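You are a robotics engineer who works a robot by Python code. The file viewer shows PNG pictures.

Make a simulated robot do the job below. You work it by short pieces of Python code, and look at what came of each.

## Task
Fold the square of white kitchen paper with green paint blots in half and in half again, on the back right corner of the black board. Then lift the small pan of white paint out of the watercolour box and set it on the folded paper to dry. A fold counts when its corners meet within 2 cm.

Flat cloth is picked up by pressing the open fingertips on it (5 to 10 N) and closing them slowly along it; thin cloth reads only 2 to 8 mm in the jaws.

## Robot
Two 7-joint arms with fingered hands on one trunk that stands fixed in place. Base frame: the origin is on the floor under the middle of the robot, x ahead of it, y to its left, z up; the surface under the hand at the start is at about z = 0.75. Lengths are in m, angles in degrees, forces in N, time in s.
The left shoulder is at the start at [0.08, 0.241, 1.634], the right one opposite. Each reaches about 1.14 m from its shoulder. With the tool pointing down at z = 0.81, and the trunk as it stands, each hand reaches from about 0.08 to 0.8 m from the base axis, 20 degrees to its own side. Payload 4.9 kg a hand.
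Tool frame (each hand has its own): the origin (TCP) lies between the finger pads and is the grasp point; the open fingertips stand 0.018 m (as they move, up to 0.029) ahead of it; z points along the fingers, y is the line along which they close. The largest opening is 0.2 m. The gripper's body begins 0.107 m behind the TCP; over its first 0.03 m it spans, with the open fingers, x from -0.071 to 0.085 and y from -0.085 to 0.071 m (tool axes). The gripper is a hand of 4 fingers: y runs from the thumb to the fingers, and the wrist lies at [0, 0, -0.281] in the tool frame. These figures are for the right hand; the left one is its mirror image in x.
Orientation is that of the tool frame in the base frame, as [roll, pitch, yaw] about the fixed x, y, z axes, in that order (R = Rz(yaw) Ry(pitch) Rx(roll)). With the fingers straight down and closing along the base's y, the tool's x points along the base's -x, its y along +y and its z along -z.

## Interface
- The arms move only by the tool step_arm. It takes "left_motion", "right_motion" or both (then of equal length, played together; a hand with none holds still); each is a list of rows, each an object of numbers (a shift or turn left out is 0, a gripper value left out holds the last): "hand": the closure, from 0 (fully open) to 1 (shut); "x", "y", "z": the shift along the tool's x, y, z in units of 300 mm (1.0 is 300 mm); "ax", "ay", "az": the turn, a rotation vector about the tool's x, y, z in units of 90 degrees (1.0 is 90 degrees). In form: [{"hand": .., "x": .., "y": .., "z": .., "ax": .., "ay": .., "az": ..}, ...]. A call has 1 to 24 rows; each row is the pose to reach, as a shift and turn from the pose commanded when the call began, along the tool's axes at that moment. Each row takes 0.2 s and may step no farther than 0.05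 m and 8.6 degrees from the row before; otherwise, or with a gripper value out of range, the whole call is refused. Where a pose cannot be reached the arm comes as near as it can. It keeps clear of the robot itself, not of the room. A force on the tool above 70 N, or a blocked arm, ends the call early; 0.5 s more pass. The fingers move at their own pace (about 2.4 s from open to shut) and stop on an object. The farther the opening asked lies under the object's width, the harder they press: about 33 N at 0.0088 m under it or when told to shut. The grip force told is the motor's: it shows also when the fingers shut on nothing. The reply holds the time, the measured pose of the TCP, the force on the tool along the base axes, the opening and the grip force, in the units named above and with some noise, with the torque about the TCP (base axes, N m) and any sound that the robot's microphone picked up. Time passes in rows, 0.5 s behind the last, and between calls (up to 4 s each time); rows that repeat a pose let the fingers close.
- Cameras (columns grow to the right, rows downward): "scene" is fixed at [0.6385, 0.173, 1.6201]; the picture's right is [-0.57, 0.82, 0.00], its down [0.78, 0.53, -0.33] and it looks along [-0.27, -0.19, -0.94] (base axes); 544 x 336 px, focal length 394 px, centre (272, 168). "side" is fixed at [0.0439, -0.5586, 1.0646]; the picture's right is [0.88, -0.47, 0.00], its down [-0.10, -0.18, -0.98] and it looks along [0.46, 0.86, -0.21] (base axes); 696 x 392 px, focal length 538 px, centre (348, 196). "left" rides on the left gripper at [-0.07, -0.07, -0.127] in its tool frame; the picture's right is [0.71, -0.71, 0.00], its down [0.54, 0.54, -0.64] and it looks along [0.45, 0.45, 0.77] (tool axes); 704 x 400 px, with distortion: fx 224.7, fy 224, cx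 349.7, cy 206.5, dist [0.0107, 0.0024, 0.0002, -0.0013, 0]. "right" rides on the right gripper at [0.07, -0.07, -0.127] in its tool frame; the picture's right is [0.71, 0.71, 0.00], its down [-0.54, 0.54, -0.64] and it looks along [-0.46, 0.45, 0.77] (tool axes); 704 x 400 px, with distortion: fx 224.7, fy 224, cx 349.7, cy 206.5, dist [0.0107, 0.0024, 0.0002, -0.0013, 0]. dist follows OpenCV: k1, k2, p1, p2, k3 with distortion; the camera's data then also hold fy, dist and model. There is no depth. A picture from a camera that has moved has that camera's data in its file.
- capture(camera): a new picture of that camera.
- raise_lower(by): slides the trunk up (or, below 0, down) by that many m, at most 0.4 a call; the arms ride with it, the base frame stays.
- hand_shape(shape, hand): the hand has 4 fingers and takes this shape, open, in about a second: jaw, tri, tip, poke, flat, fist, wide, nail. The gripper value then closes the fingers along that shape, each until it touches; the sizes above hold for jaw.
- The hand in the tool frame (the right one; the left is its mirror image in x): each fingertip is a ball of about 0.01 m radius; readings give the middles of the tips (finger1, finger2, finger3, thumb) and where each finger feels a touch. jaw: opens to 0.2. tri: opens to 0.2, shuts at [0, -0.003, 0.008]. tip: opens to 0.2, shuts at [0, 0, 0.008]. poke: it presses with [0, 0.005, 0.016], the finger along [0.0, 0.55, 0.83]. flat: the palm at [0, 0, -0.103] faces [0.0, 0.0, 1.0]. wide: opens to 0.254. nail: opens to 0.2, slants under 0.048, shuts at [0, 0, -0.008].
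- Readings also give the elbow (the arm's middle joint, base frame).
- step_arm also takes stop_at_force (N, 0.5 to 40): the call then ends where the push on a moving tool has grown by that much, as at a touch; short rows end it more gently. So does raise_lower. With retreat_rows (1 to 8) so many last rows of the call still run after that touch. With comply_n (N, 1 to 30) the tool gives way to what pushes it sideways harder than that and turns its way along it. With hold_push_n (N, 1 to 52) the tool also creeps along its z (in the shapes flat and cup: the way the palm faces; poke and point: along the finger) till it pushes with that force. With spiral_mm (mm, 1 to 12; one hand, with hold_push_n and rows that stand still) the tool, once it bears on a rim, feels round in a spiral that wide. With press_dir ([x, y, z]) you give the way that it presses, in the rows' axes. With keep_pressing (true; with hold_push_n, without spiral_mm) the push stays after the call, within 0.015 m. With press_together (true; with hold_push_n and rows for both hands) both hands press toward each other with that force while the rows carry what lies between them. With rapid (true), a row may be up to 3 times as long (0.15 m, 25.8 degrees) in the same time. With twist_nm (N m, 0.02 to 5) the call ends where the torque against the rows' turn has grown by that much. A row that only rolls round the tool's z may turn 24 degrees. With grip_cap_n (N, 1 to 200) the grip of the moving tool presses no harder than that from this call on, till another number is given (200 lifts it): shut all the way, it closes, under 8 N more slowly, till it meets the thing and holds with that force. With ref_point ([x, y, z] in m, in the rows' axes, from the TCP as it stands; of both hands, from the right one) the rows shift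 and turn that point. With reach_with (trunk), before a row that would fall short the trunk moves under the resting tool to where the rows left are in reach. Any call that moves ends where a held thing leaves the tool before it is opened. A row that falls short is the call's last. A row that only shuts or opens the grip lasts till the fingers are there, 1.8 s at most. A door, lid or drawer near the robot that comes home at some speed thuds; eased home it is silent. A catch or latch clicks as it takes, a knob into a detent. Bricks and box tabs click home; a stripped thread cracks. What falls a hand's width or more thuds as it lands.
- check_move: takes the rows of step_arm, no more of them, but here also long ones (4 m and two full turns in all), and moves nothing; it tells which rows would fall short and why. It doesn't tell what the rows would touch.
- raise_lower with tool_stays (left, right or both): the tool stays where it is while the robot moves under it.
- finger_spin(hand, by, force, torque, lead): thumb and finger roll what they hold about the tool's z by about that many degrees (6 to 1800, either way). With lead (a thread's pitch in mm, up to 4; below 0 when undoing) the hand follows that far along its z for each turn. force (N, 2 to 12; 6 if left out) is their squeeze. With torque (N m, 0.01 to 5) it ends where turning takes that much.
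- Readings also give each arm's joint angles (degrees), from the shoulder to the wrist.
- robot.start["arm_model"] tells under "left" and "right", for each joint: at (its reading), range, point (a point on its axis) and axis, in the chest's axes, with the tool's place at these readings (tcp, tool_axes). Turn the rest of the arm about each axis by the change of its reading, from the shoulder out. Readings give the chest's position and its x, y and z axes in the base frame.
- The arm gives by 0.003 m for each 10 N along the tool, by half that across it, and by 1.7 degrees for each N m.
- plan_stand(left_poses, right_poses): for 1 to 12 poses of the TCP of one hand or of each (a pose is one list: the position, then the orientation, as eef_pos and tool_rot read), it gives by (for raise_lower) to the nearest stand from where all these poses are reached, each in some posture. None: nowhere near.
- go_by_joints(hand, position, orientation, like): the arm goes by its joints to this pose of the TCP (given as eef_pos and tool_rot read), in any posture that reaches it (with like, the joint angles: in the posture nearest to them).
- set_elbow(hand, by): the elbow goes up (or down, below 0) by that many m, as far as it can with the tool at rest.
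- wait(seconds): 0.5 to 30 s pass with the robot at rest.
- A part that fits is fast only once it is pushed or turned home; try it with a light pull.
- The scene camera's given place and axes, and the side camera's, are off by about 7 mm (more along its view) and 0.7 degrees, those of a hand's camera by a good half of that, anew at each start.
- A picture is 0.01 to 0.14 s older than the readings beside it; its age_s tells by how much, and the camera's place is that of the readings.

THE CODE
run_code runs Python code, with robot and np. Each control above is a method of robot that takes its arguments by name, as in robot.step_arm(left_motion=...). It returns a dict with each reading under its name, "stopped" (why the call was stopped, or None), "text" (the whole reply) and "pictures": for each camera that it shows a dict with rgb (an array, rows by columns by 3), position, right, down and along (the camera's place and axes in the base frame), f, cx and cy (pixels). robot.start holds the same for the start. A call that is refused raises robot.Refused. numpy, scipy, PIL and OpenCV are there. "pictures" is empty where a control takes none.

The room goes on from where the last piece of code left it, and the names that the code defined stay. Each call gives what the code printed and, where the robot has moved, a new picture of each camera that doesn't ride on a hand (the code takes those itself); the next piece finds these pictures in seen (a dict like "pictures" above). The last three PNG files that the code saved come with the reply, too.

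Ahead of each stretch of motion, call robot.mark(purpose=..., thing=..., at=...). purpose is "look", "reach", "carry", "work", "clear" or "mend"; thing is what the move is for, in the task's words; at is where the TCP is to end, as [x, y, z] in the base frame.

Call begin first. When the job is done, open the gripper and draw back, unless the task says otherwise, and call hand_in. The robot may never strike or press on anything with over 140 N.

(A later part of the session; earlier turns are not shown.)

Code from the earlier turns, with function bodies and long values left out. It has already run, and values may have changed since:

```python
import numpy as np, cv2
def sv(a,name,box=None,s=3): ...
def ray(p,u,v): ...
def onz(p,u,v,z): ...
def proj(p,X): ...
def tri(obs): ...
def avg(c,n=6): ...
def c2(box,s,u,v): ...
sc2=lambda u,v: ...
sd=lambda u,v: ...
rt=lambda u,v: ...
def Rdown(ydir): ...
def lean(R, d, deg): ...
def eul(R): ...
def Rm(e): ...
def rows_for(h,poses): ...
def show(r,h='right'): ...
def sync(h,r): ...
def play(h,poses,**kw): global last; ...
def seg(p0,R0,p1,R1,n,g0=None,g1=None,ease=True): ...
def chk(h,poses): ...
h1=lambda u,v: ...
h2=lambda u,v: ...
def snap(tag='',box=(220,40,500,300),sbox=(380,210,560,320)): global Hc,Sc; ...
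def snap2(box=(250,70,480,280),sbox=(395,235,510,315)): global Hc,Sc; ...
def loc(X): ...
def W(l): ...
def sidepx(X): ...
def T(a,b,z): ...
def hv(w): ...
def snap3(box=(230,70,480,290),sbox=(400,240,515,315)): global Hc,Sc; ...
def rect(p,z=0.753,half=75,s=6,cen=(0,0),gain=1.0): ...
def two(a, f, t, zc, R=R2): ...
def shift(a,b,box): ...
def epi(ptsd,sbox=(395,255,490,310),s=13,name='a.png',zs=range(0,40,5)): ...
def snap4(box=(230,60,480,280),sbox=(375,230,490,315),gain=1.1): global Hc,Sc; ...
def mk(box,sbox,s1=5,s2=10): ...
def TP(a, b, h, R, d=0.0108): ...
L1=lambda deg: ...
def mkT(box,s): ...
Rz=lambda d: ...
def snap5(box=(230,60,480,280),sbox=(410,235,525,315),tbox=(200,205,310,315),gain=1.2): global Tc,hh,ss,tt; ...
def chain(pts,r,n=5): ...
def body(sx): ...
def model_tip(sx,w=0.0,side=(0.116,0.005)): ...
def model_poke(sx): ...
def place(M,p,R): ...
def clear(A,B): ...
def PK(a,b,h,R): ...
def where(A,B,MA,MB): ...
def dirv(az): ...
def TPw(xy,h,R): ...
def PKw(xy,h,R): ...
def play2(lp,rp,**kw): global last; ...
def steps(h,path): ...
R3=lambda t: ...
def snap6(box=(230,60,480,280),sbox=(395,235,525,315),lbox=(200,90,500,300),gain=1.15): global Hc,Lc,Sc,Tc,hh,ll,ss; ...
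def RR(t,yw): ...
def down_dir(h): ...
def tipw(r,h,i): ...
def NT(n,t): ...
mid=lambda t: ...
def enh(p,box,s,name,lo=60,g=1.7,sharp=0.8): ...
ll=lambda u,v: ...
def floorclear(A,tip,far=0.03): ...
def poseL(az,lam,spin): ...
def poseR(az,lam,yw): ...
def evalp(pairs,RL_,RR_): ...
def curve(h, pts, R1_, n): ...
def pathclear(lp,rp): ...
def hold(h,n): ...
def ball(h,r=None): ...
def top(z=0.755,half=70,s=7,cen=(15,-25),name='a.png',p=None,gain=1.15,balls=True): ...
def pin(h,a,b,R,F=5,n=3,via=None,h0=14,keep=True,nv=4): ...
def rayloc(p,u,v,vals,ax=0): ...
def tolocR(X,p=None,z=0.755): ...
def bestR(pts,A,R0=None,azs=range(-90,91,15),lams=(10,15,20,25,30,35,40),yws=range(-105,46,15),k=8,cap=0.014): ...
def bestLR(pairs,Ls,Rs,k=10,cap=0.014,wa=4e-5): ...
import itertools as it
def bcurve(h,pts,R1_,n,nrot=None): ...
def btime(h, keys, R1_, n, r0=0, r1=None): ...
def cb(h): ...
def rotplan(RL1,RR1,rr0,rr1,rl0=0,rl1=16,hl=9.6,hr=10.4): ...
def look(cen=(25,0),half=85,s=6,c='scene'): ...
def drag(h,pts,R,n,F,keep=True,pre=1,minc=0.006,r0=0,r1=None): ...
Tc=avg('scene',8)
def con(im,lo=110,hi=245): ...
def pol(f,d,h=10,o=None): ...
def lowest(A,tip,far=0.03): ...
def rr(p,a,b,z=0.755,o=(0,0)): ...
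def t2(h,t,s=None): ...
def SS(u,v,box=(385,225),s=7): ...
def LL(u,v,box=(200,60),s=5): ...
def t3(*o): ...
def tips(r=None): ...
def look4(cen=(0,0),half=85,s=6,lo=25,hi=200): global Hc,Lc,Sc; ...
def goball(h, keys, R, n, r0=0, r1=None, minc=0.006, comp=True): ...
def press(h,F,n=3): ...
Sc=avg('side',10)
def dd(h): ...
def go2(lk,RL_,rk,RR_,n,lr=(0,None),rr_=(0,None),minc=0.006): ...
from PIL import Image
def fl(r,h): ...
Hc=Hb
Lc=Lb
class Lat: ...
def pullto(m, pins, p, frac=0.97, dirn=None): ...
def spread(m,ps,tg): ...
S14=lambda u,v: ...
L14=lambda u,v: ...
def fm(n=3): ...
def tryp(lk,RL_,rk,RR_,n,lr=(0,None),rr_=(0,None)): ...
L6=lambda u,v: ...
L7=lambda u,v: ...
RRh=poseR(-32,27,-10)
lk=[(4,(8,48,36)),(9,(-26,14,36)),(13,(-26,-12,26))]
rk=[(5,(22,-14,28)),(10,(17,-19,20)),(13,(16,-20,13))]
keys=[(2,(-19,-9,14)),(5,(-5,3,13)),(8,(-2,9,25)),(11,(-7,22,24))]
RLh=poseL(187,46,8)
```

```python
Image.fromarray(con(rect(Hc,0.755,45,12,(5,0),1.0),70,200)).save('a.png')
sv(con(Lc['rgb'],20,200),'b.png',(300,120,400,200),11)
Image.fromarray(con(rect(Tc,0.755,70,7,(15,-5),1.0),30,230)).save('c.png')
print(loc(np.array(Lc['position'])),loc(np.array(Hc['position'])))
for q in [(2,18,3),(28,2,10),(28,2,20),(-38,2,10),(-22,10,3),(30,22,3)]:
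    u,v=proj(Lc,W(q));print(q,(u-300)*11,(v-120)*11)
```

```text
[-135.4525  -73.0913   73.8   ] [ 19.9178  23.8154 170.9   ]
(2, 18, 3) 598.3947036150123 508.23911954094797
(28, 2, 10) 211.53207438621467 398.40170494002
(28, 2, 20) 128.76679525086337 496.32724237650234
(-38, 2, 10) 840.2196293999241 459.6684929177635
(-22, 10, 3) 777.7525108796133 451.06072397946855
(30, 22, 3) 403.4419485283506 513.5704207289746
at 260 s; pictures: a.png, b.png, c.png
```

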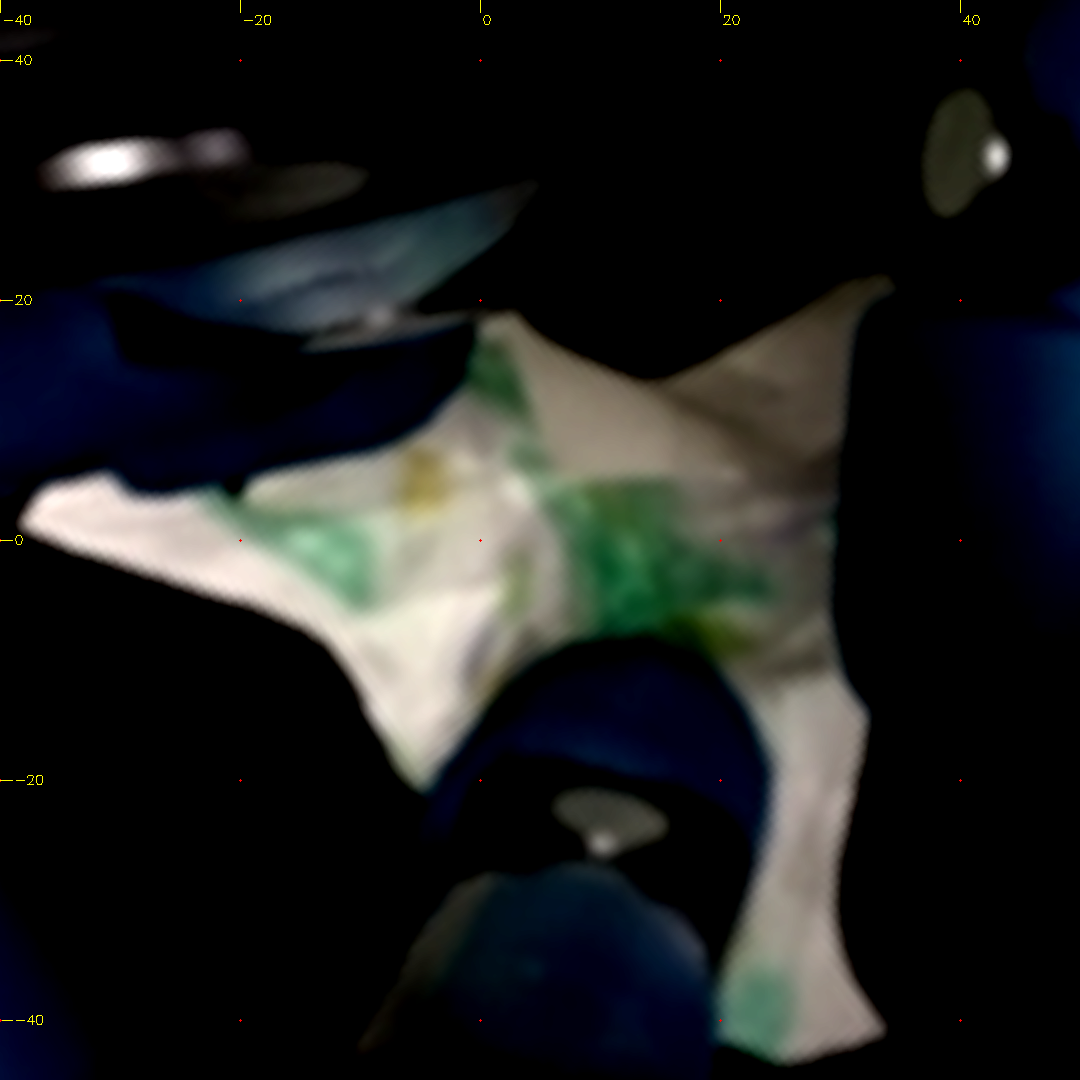

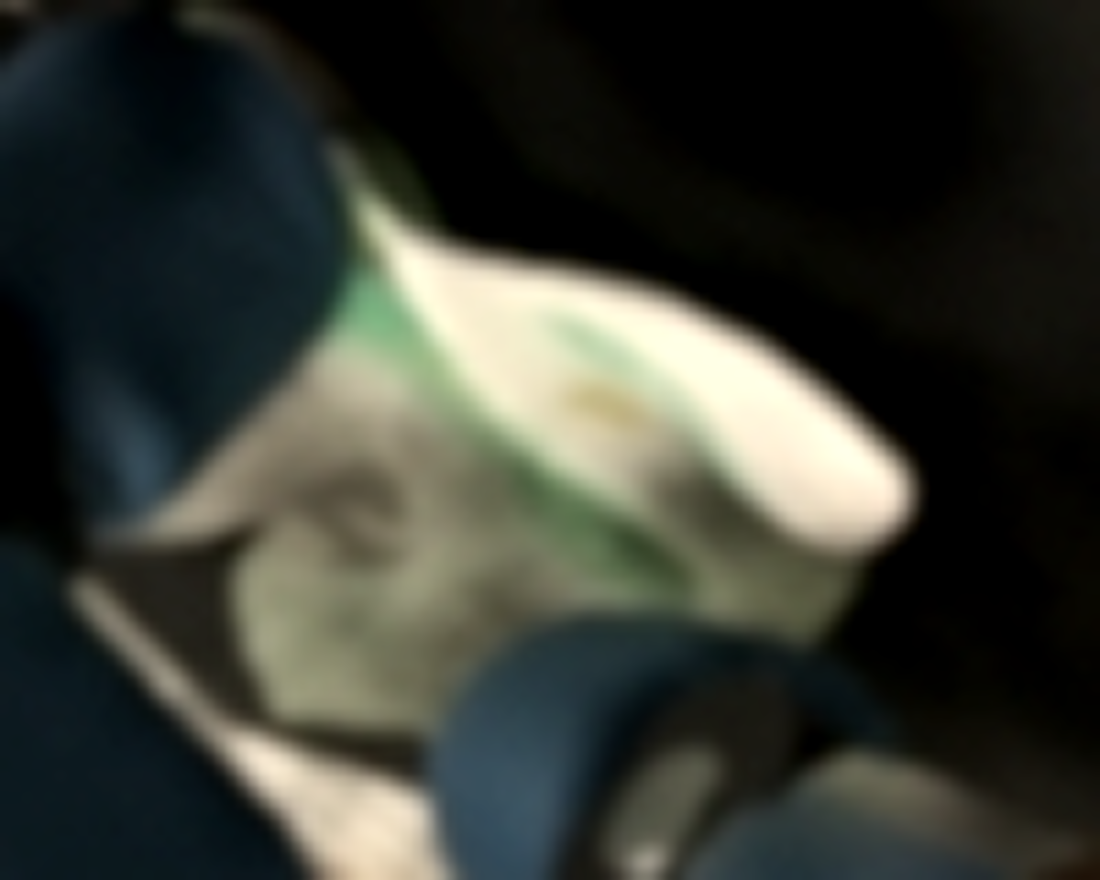

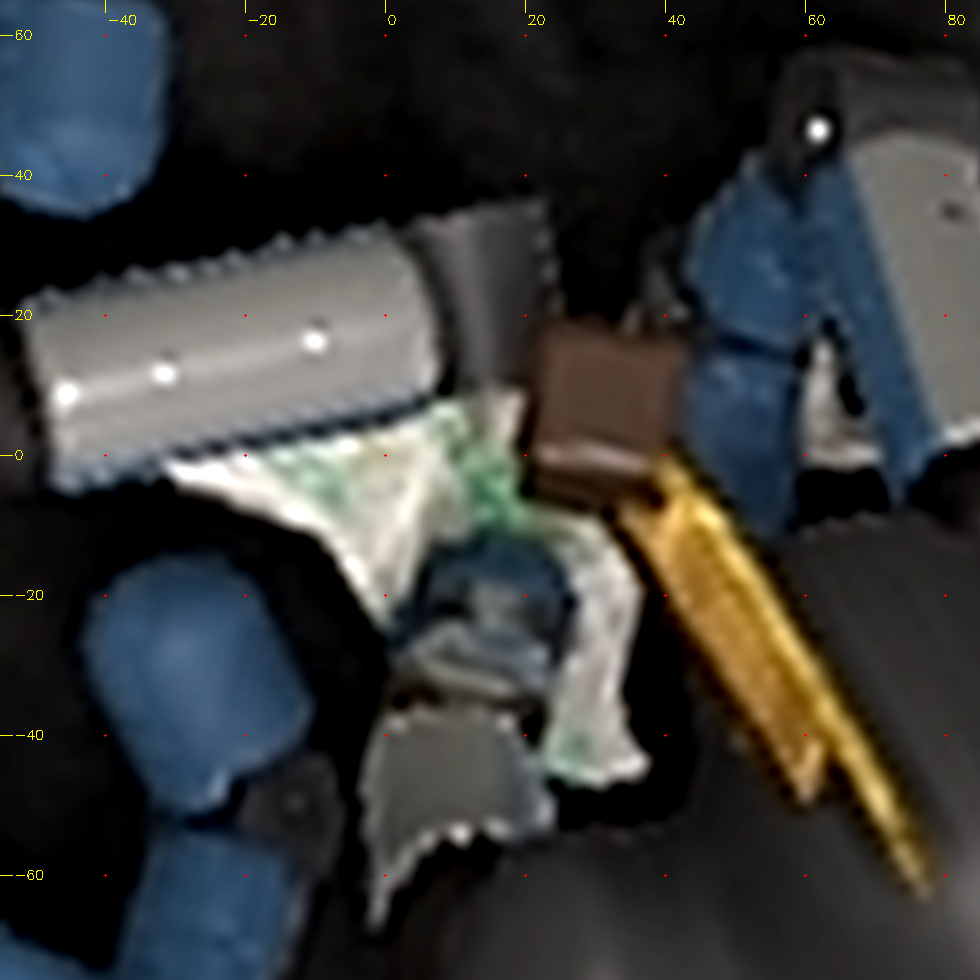

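```python
L11=lambda u,v:LL(u,v,(300,120),11)
for a in [(6,5),(22,5.5),(2.5,19),(33,21),(28,3)]:
    print(a,[t3(rr(Hc,*a),L11(*b)) for b in [(235,570),(275,715),(430,740),(350,500)]])
```

```text
(6, 5) [(array([ 8.9,  5.2, 23.7]), [0.0024, 0.0024]), (array([ 7.5,  9.3, 29.9]), [0.0015, 0.0015]), (array([ 4.3, 12.7, 25. ]), [0.0063, 0.0063]), (array([ 7.3,  5.8, 15. ]), [0.0006, 0.0006])]
(22, 5.5) [(array([21.4,  8.1, 20.2]), [0.0008, 0.0008]), (array([19.1, 12.3, 27.3]), [0.0049, 0.0049]), (array([15.9, 16. , 22.3]), [0.0101, 0.0101]), (array([20.4,  8.9, 10.7]), [0.0029, 0.0029])]
(2.5, 19) [(array([ 8.5, 12. , 23.2]), [0.0086, 0.0086]), (array([ 7.4, 16. , 29.1]), [0.0043, 0.0043]), (array([ 4.4, 19.9, 23.5]), [0.0004, 0.0004]), (array([ 7.1, 13. , 14.1]), [0.0071, 0.0071])]
(33, 21) [(array([33.5, 18.7, 15.2]), [0.0029, 0.0029]), (array([30.6, 22.8, 22.8]), [0.0017, 0.0017]), (array([27.7, 27.2, 16.9]), [0.0073, 0.0073]), (array([33.3, 20.3,  4.2]), [0.0009, 0.0009])]
(28, 3) [(array([25.7,  7.8, 19.4]), [0.0031, 0.0031]), (array([23. , 12.1, 26.9]), [0.0071, 0.0071]), (array([19.7, 15.7, 22.1]), [0.0126, 0.0126]), (array([24.9,  8.5,  9.8]), [0.0054, 0.0054])]
at 260 s; pictures: none, as the robot has not moved
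```

```python
br=ball('right')
lk=[(3,(-14,12,30)),(8,(-8,-4,28))];rk=[(2,(br[0]+1,br[1]-2,22)),(5,(24,-27,23)),(8,(26,-29,13))]
tryp(lk,RLh,rk,RRh,8)
Ls=list(it.product((175,187,195),(42,46),(0,10,20)))
res=bestLR([((0,-5,22),(26,-29,10)),((8,-3,20),(26,-29,10)),((11,10,19),(26,-29,10)),((7,42,13),(26,-29,10))],Ls,[(-32,27,-10),(-40,27,-20),(-25,27,-20),(-45,27,-30)],k=6,cap=0.018)
```

```text
[0.013 0.016 0.019 0.023 0.025 0.024 0.021 0.017] 0.011 (np.float64(0.005), np.float64(0.0)) (np.float64(0.007), np.float64(0.1))
0.0093 0.01 0.008 0.008 (187, 46, 0) (-32, 27, -10) 7 0 10 7
0.0092 0.01 0.008 0.008 (175, 46, 10) (-32, 27, -10) 10 0 10 7
0.0089 0.01 0.008 0.008 (175, 46, 0) (-32, 27, -10) 18 0 10 7
0.0088 0.01 0.01 0.008 (175, 42, 0) (-32, 27, -10) 19 0 10 7
0.0084 0.009 0.011 0.008 (175, 42, 10) (-32, 27, -10) 11 0 10 7
0.0083 0.009 0.008 0.008 (187, 46, 0) (-40, 27, -20) 7 9 10 5
at 260 s; pictures: none, as the robot has not moved
```

```python
RLh=poseL(180,45,3)
robot.mark(purpose="mend",thing="kitchen paper",at=[float(x) for x in W((9,40,13))])
r=go2(lk,RLh,rk,RRh,8)
r=press('right',6,2)
r=goball('left',[(3,(7,-3,21)),(6,(12,11,21)),(9,(11,27,17)),(12,(9,40,14))],RLh,12)
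look(cen=(15,5),half=75,s=7)
sv(con(Lc['rgb'],20,220),'c.png',(265,75,425,215),7)
```

```text
clear 0.013 0.011 (np.float64(0.005), np.float64(1.6)) (np.float64(0.007), np.float64(0.1))
t 261.5 stopped None | pos [0.5667, 0.1011, 0.7841] rot [134.8, 1.8, 52.9] F [0.0, 0.2, -0.9] w 0.0002 gf 0.1
t 261.5 stopped None | pos [0.5818, 0.0542, 0.7692] rot [-154.8, -9.9, 38.8] F [-0.1, 0.7, 1.6] w 0.0001 gf 0.1
[-7.5189 -4.3145 26.8251] [ 24.4511 -28.963   10.3875]
t 262.2 stopped None | pos [0.5818, 0.0545, 0.7689] rot [-154.8, -9.9, 38.8] F [-1.8, -1.1, 8.2] w 0.0001 gf 0.1
[-7.6497 -4.3372 27.1369] [ 24.261  -28.731   10.0875]
clear 0.01 0.008 (np.float64(0.007), np.float64(0.0))
t 265.1 stopped None | pos [0.6054, 0.1262, 0.7694] rot [134.7, 2.1, 52.8] F [0.0, -0.2, -0.3] w 0.0002 gf 0.0
[ 6.521  39.5903 12.1369] [ 25.202  -29.9762   9.2408] [2.0, -0.2, 6.8]
at 265 s; pictures: scene, side, b.png, a.png, c.png
```

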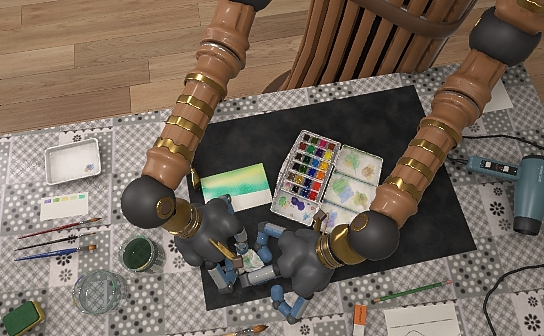

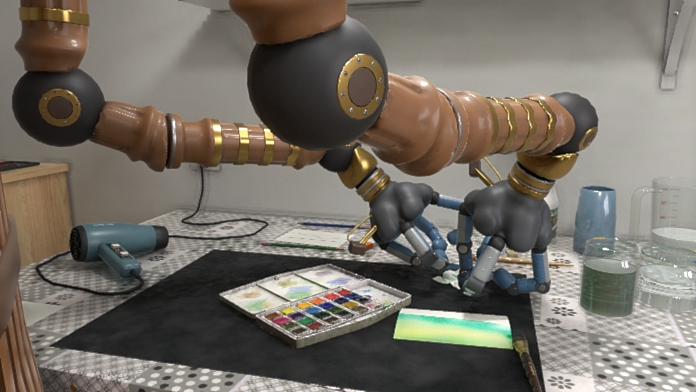

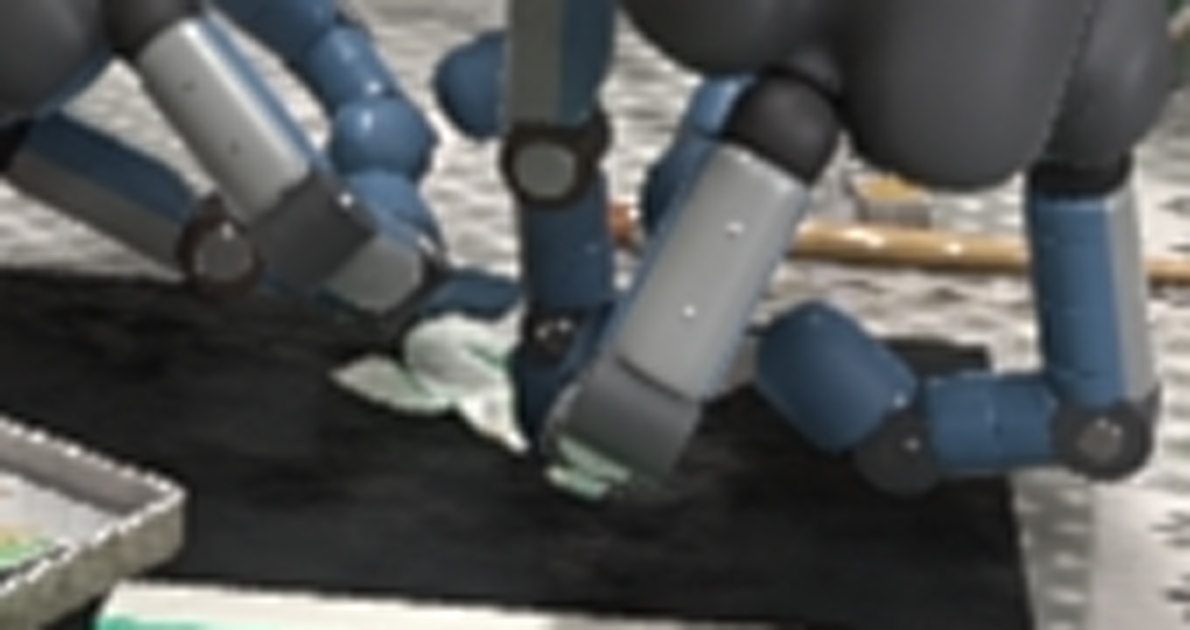

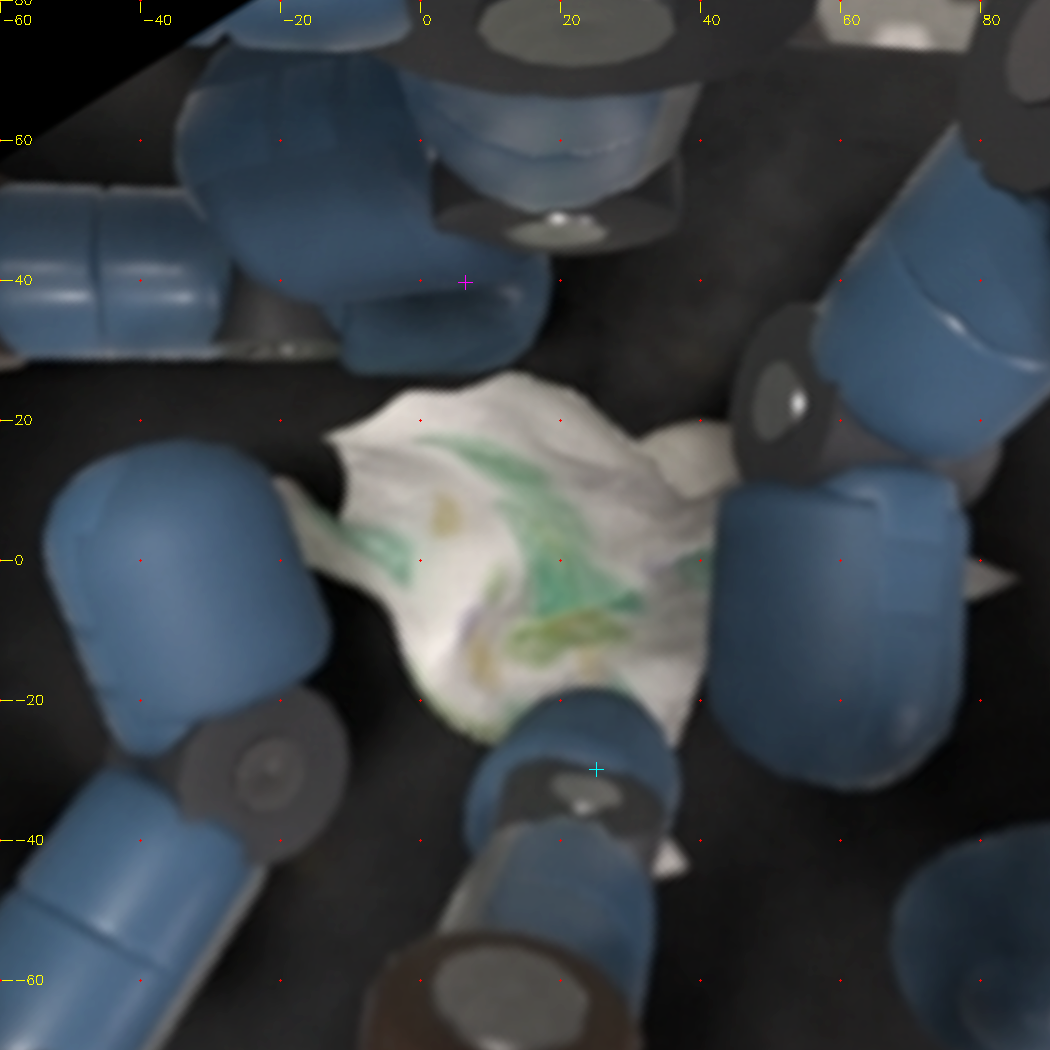

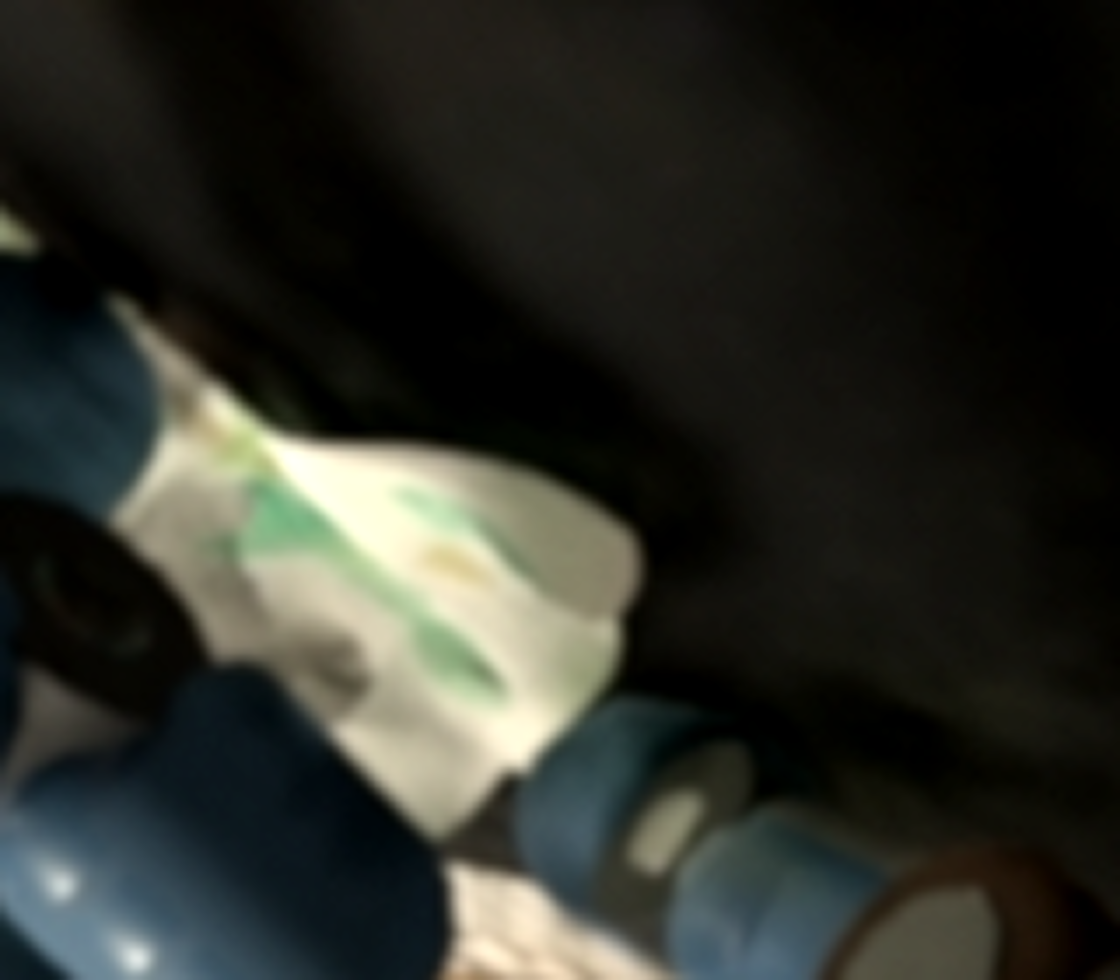

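```python
Image.fromarray(con(rect(Hc,0.755,45,12,(15,0),1.0),70,200)).save('a.png')
sv(con(Lc['rgb'],20,200),'b.png',(275,125,375,205),11)
sv(con(Sc['rgb'],20,220),'c.png',(420,255,505,305),14)
L7=lambda u,v:LL(u,v,(265,75),7)
for a in [(-13,17),(-2,24),(13,26.5),(22,22),(31,16),(38,9),(40,19)]:
    print(a,[t3(rr(Hc,*a),L7(*b)) for b in [(440,838),(520,775),(620,650),(340,720)]])
```

```text
(-13, 17) [(array([-7.4, 18.5, 28. ]), [0.0024, 0.0024]), (array([-10. ,  19.5,  19.5]), [0.0032, 0.0032]), (array([-13.4,  19.5,   5.7]), [0.0028, 0.0028]), (array([-5.9, 12.3, 25.3]), [0.0043, 0.0043])]
(-2, 24) [(array([ 1.9, 23.6, 25.7]), [0.0013, 0.0013]), (array([-0.2, 25. , 16.3]), [0.0021, 0.0021]), (array([-3. , 25.6,  0.9]), [0.0016, 0.0016]), (array([ 3.6, 17. , 23. ]), [0.0059, 0.0059])]
(13, 26.5) [(array([14.1, 27.3, 22.6]), [0.0027, 0.0027]), (array([12.6, 29.1, 12.2]), [0.0036, 0.0036]), (array([10.9, 30.2, -5.2]), [0.0033, 0.0033]), (array([16.2, 20.2, 19.5]), [0.0051, 0.0051])]
(22, 22) [(array([20.7, 26.5, 21.2]), [0.006, 0.006]), (array([19.5, 28.3, 10.4]), [0.0072, 0.0072]), (array([18.6, 29.3, -8. ]), [0.0073, 0.0073]), (array([23.3, 19.2, 17.4]), [0.002, 0.002])]
(31, 16) [(array([27.1, 24.9, 20.3]), [0.01, 0.01]), (array([26.3, 26.5,  9.1]), [0.0116, 0.0116]), (array([ 26. ,  27.4, -10.1]), [0.0122, 0.0122]), (array([30.4, 17.5, 15.6]), [0.0018, 0.0018])]
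(38, 9) [(array([31.6, 22.3, 20.3]), [0.0141, 0.0141]), (array([31. , 23.7,  9.1]), [0.0161, 0.0161]), (array([ 31.2,  24.2, -10.5]), [0.0172, 0.0172]), (array([35.7, 14.8, 14.8]), [0.0059, 0.0059])]
(40, 19) [(array([35.1, 27.9, 18.3]), [0.0104, 0.0104]), (array([34.9, 29.9,  6.4]), [0.0121, 0.0121]), (array([ 35.7,  31.2, -14.3]), [0.0127, 0.0127]), (array([38.9, 20.2, 13.4]), [0.0017, 0.0017])]
at 265 s; pictures: a.png, b.png, c.png
```

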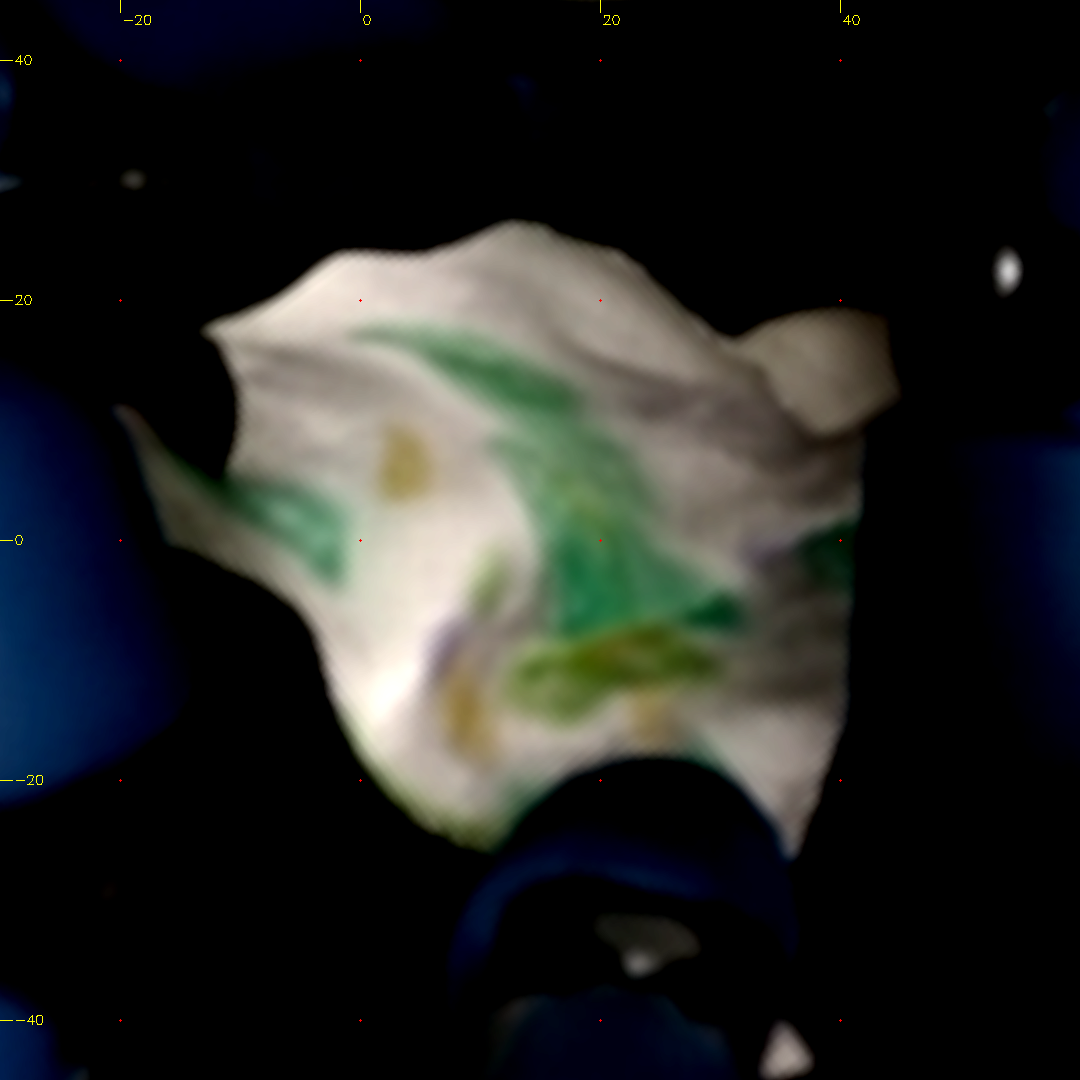

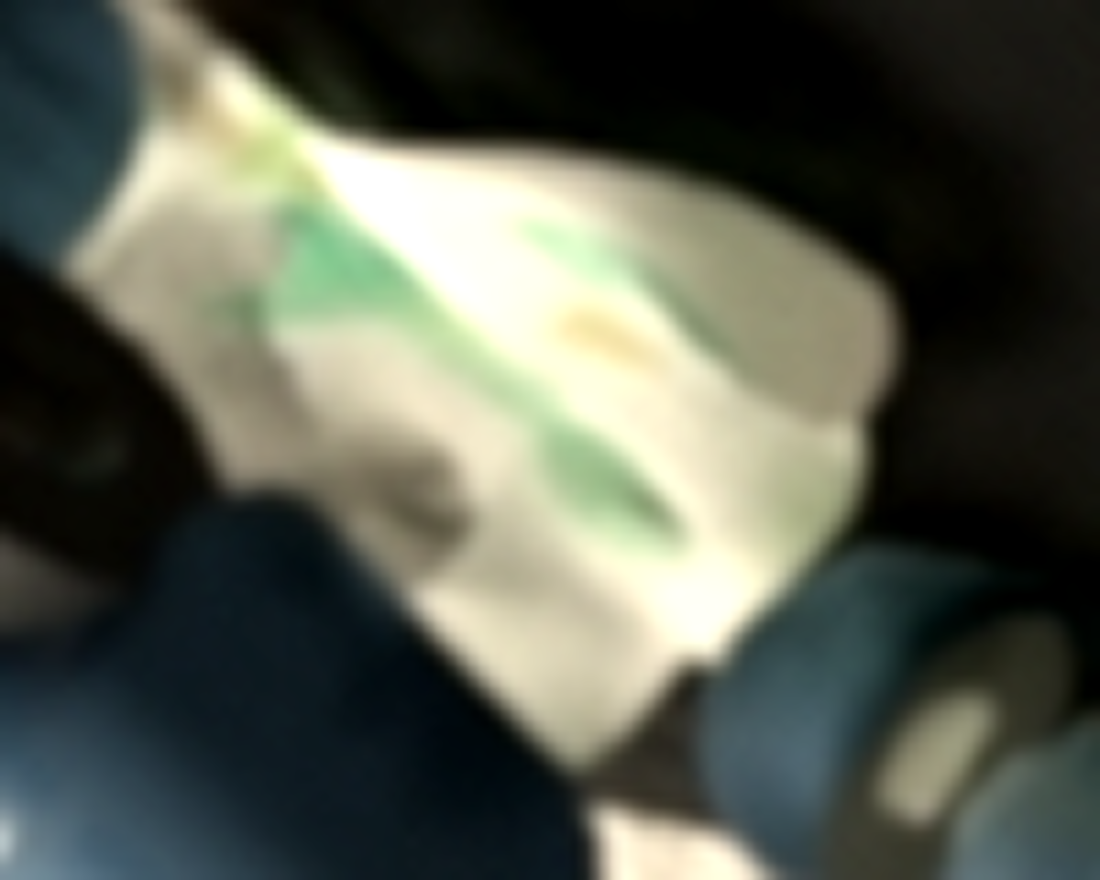

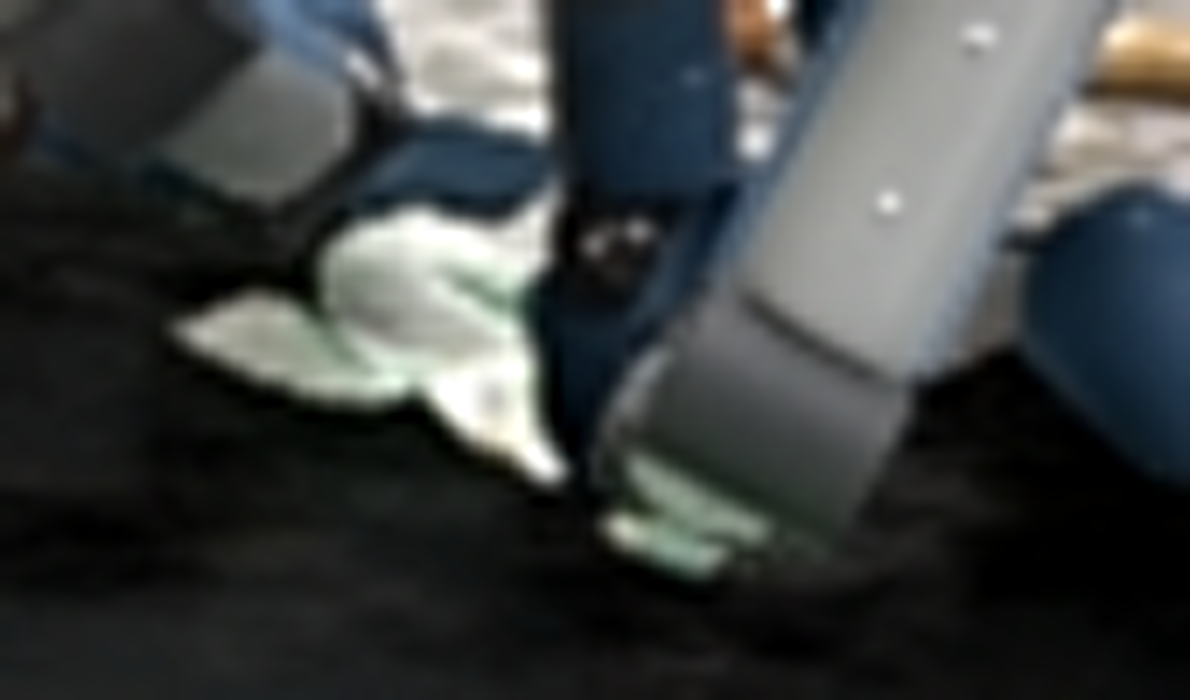

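```python
S14=lambda u,v:SS(u,v,(420,255),14)
for a,bs in [((-13,17),[(320,265),(350,225),(400,207)]),((-2,24),[(400,207),(450,212),(500,220)]),((13,26.5),[(550,185)]),((-20,11),[(170,328),(255,293)]),((-11,5),[(320,320),(350,355)]),((3.5,6.5),[(440,330)])]:
    print(a,[t3(rr(Hc,*a),S14(*b)) for b in bs])
print('och2',t3(rr(Hc,3.5,6.5),L7(455,563)),'round',t3(rr(Hc,8,15),L7(460,662)),'tealbig',t3(rr(Hc,-4,0),L7(425,503)),'green',t3(rr(Hc,20,-3),L7(275,520)))
Ls=list(it.product((130,145,160),(42,46),(-10,0,10,20)))
Rs=list(it.product(range(-60,1,15),(22,27),range(-60,1,15)))
res=bestLR([((-22,32,11),(30,-10,10)),((-8,21,15),(30,-10,10)),((7,9,23),(30,-10,10)),((27,-3,22),(52,-19,10))],Ls,Rs,k=8,cap=0.018)
```

```text
(-13, 17) [(array([-12.8,  16.9,   8.2]), [0.0012, 0.0012]), (array([-10.4,  16.7,  13.7]), [0.0002, 0.0002]), (array([-7. , 16.4, 17.1]), [0.0022, 0.0022])]
(-2, 24) [(array([-2.5, 23.5, 13.6]), [0.0025, 0.0025]), (array([ 0.5, 23.2, 14. ]), [0.0004, 0.0004]), (array([ 3.5, 22.9, 14.2]), [0.0033, 0.0033])]
(13, 26.5) [(array([13.5, 25.4, 17.2]), [0.0011, 0.0011])]
(-20, 11) [(array([-26.2,  11.3,  -0.2]), [0.0051, 0.0051]), (array([-20.2,  11.1,   6.2]), [0.0011, 0.0011])]
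(-11, 5) [(array([-12. ,   5.2,   5.5]), [0.0016, 0.0016]), (array([-10.6,   4.9,   2.1]), [0.0006, 0.0006])]
(3.5, 6.5) [(array([2. , 6.7, 4.8]), [0.0018, 0.0018])]
och2 (array([3. , 8.6, 3.9]), [0.0021, 0.0021]) round (array([ 8.2, 16.7,  9. ]), [0.0019, 0.0019]) tealbig (array([-4.1,  1.6,  4.6]), [0.0015, 0.0015]) green (array([20.1, -2. ,  6.8]), [0.0007, 0.0007])
0.006 0.007 0.009 0.008 (160, 42, 20) (-30, 27, 0) 14 9 10 12
0.006 0.007 0.009 0.008 (160, 42, 10) (-30, 27, 0) 15 9 10 12
0.006 0.007 0.007 0.008 (160, 46, 20) (-30, 27, 0) 14 9 10 12
0.006 0.007 0.006 0.008 (160, 46, 10) (-30, 27, 0) 15 9 10 12
0.0059 0.007 0.007 0.009 (160, 46, 20) (-45, 27, 0) 14 12 14 17
0.0058 0.007 0.009 0.009 (160, 42, 10) (-45, 27, 0) 15 12 14 17
0.0058 0.007 0.006 0.009 (160, 46, 10) (-45, 27, 0) 15 12 14 17
0.0056 0.007 0.009 0.008 (145, 42, 20) (-30, 27, 0) 25 9 10 12
at 265 s; pictures: none, as the robot has not moved
```

```python
RLp=poseL(152,43,15);RRp=poseR(-30,27,-5)
br=ball('right')
lk=[(3,(-8,42,14)),(8,(-22,36,12))];rk=[(2,(br[0]+1,br[1],22)),(5,(29,-16,25)),(8,(30,-10,14))]
tryp(lk,RLp,rk,RRp,8)
robot.mark(purpose="reach",thing="kitchen paper",at=[float(x) for x in W((-22,36,12))])
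r=go2(lk,RLp,rk,RRp,8)
r=press('right',6,2)
look(cen=(15,5),half=75,s=7)
sv(con(Lc['rgb'],20,220),'c.png',(265,75,425,215),7)
```

```text
[0.021 0.025 0.026 0.026 0.026 0.028 0.029 0.032] 0.009 (np.float64(0.006), np.float64(3.0)) (np.float64(0.008), np.float64(0.6))
clear 0.021 0.009 (np.float64(0.006), np.float64(3.0)) (np.float64(0.008), np.float64(0.6))
t 267.2 stopped None | pos [0.5844, 0.1425, 0.7682] rot [137.7, 10.1, 33.7] F [-0.1, 0.5, -0.1] w 0.0002 gf 0.1
t 267.2 stopped None | pos [0.5959, 0.0673, 0.7696] rot [-155.1, -10.7, 42.9] F [-1.1, 0.2, -0.2] w 0.0001 gf 0.1
[-20.9222  36.3985  10.7607] [27.6935 -9.5832 10.3658]
t 267.9 stopped None | pos [0.597, 0.0678, 0.7689] rot [-155.0, -10.8, 42.9] F [-1.3, -0.2, 7.5] w 0.0001 gf 0.1
[-21.0481  35.7896  10.8587] [28.2163 -8.4862  9.6749]
at 268 s; pictures: scene, side, b.png, a.png, c.png
```

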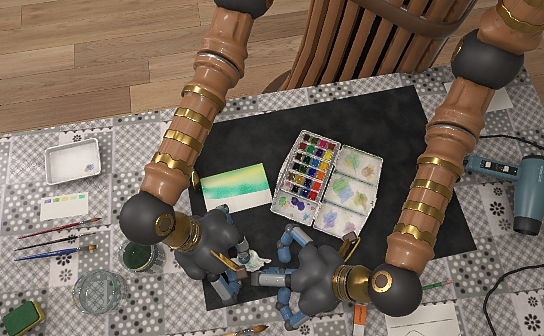

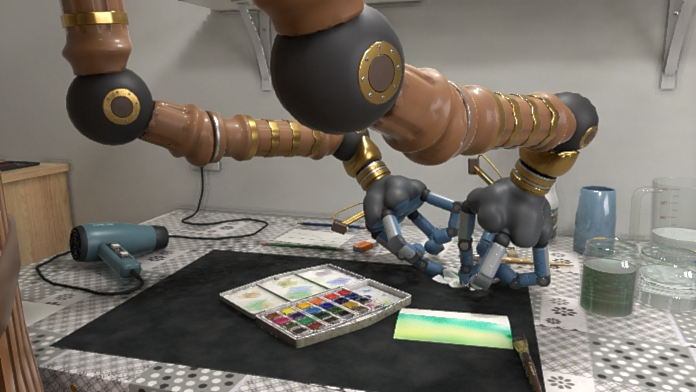

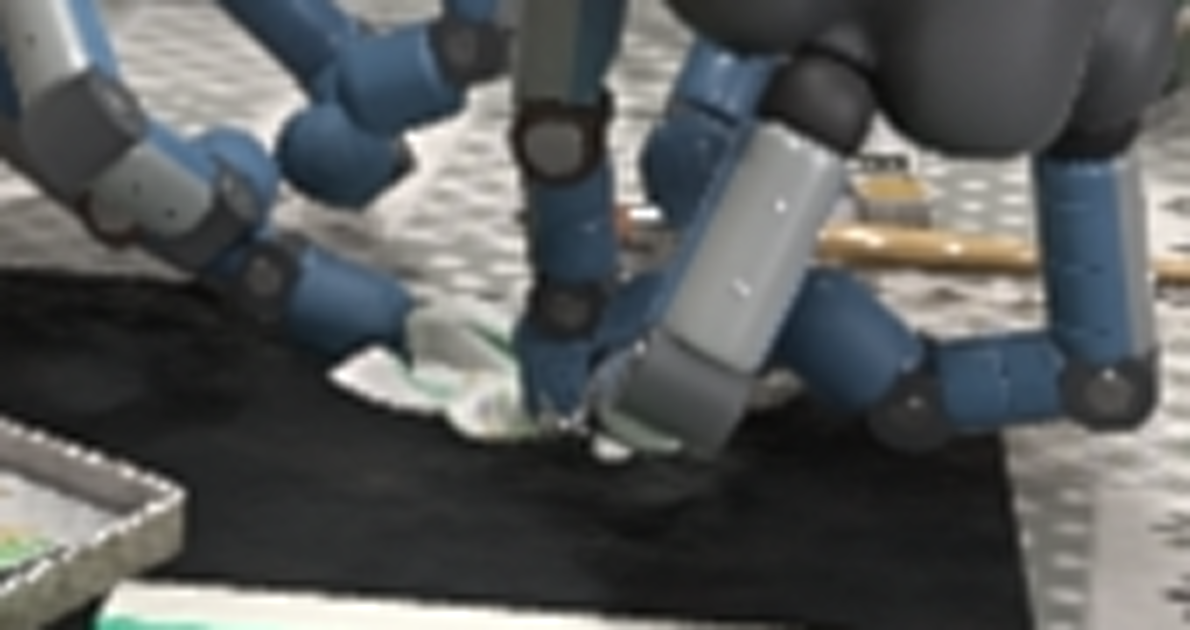

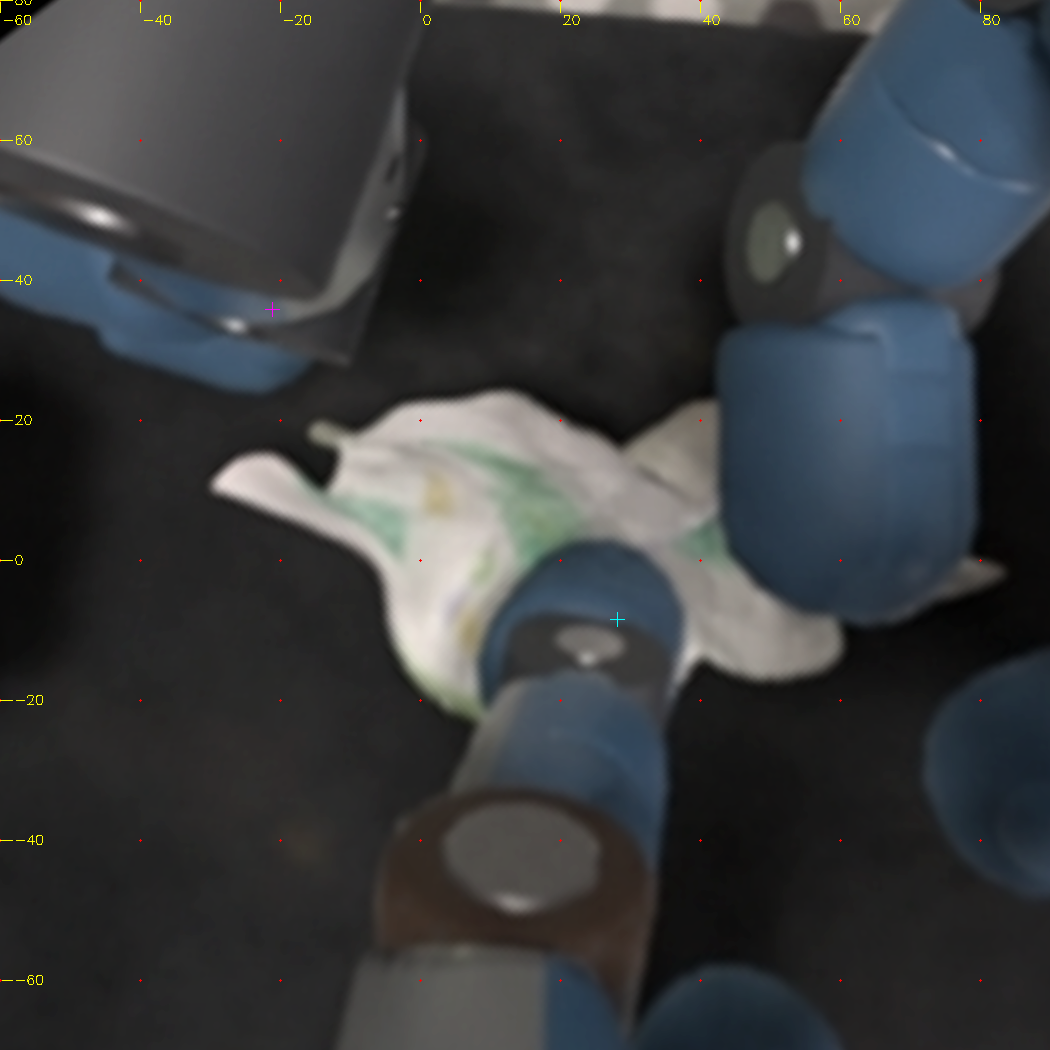

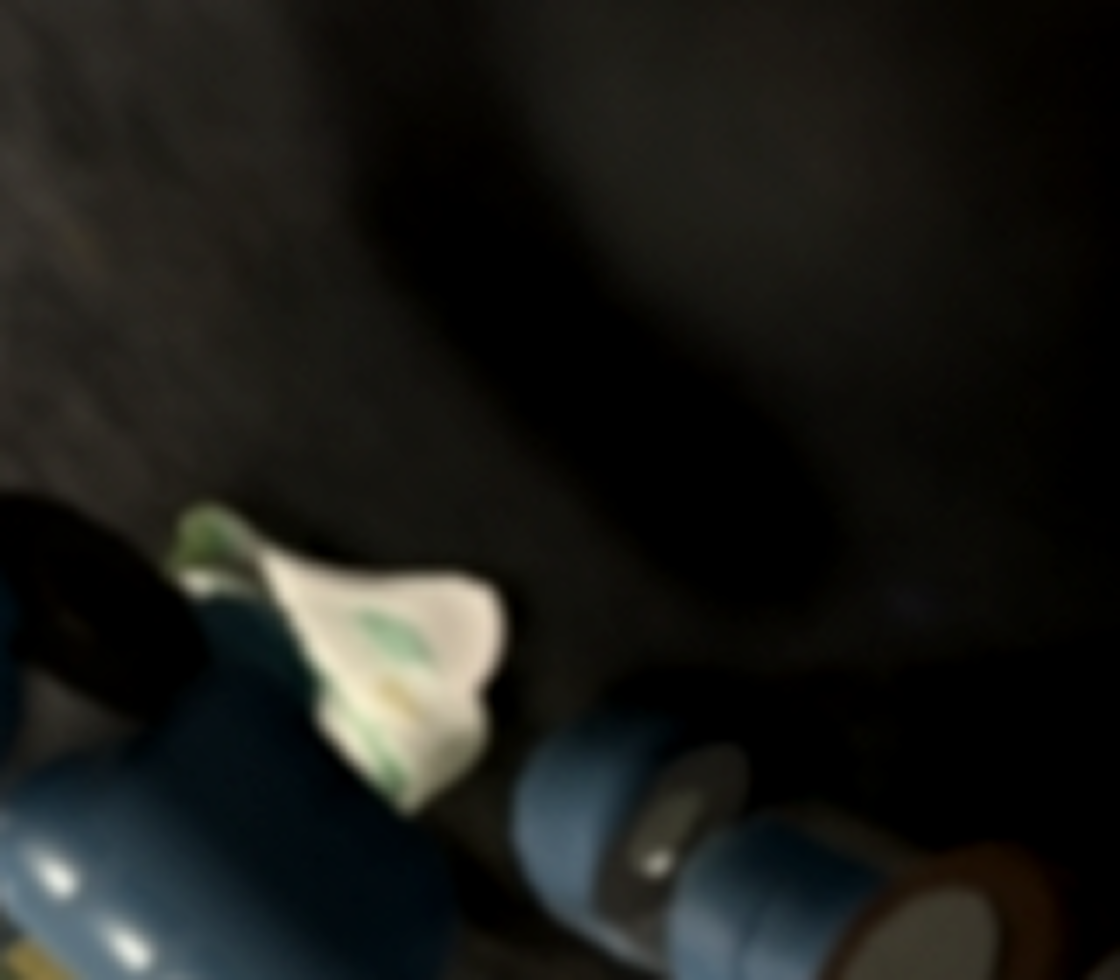

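```python
robot.mark(purpose="work",thing="kitchen paper",at=[float(x) for x in W((5,8,25))])
r=goball('left',[(3,(-9,23,11.5)),(6,(-1,14,20)),(8,(5,8,25))],RLp,8,minc=0.004)
look(cen=(15,5),half=75,s=7)
sv(con(Lc['rgb'],20,220),'c.png',(265,75,425,215),7)
```

```text
clear 0.007 0.008 (np.float64(0.006), np.float64(0.0))
t 270.2 stopped None | pos [0.5856, 0.1076, 0.7809] rot [137.7, 10.0, 33.8] F [-0.4, 0.5, 0.0] w 0.0002 gf 0.1
[ 2.1306 10.1793 23.4587] [27.2968 -9.0941  9.7808] [-2.2, -1.6, 6.9]
at 270 s; pictures: scene, side, b.png, a.png, c.png
```

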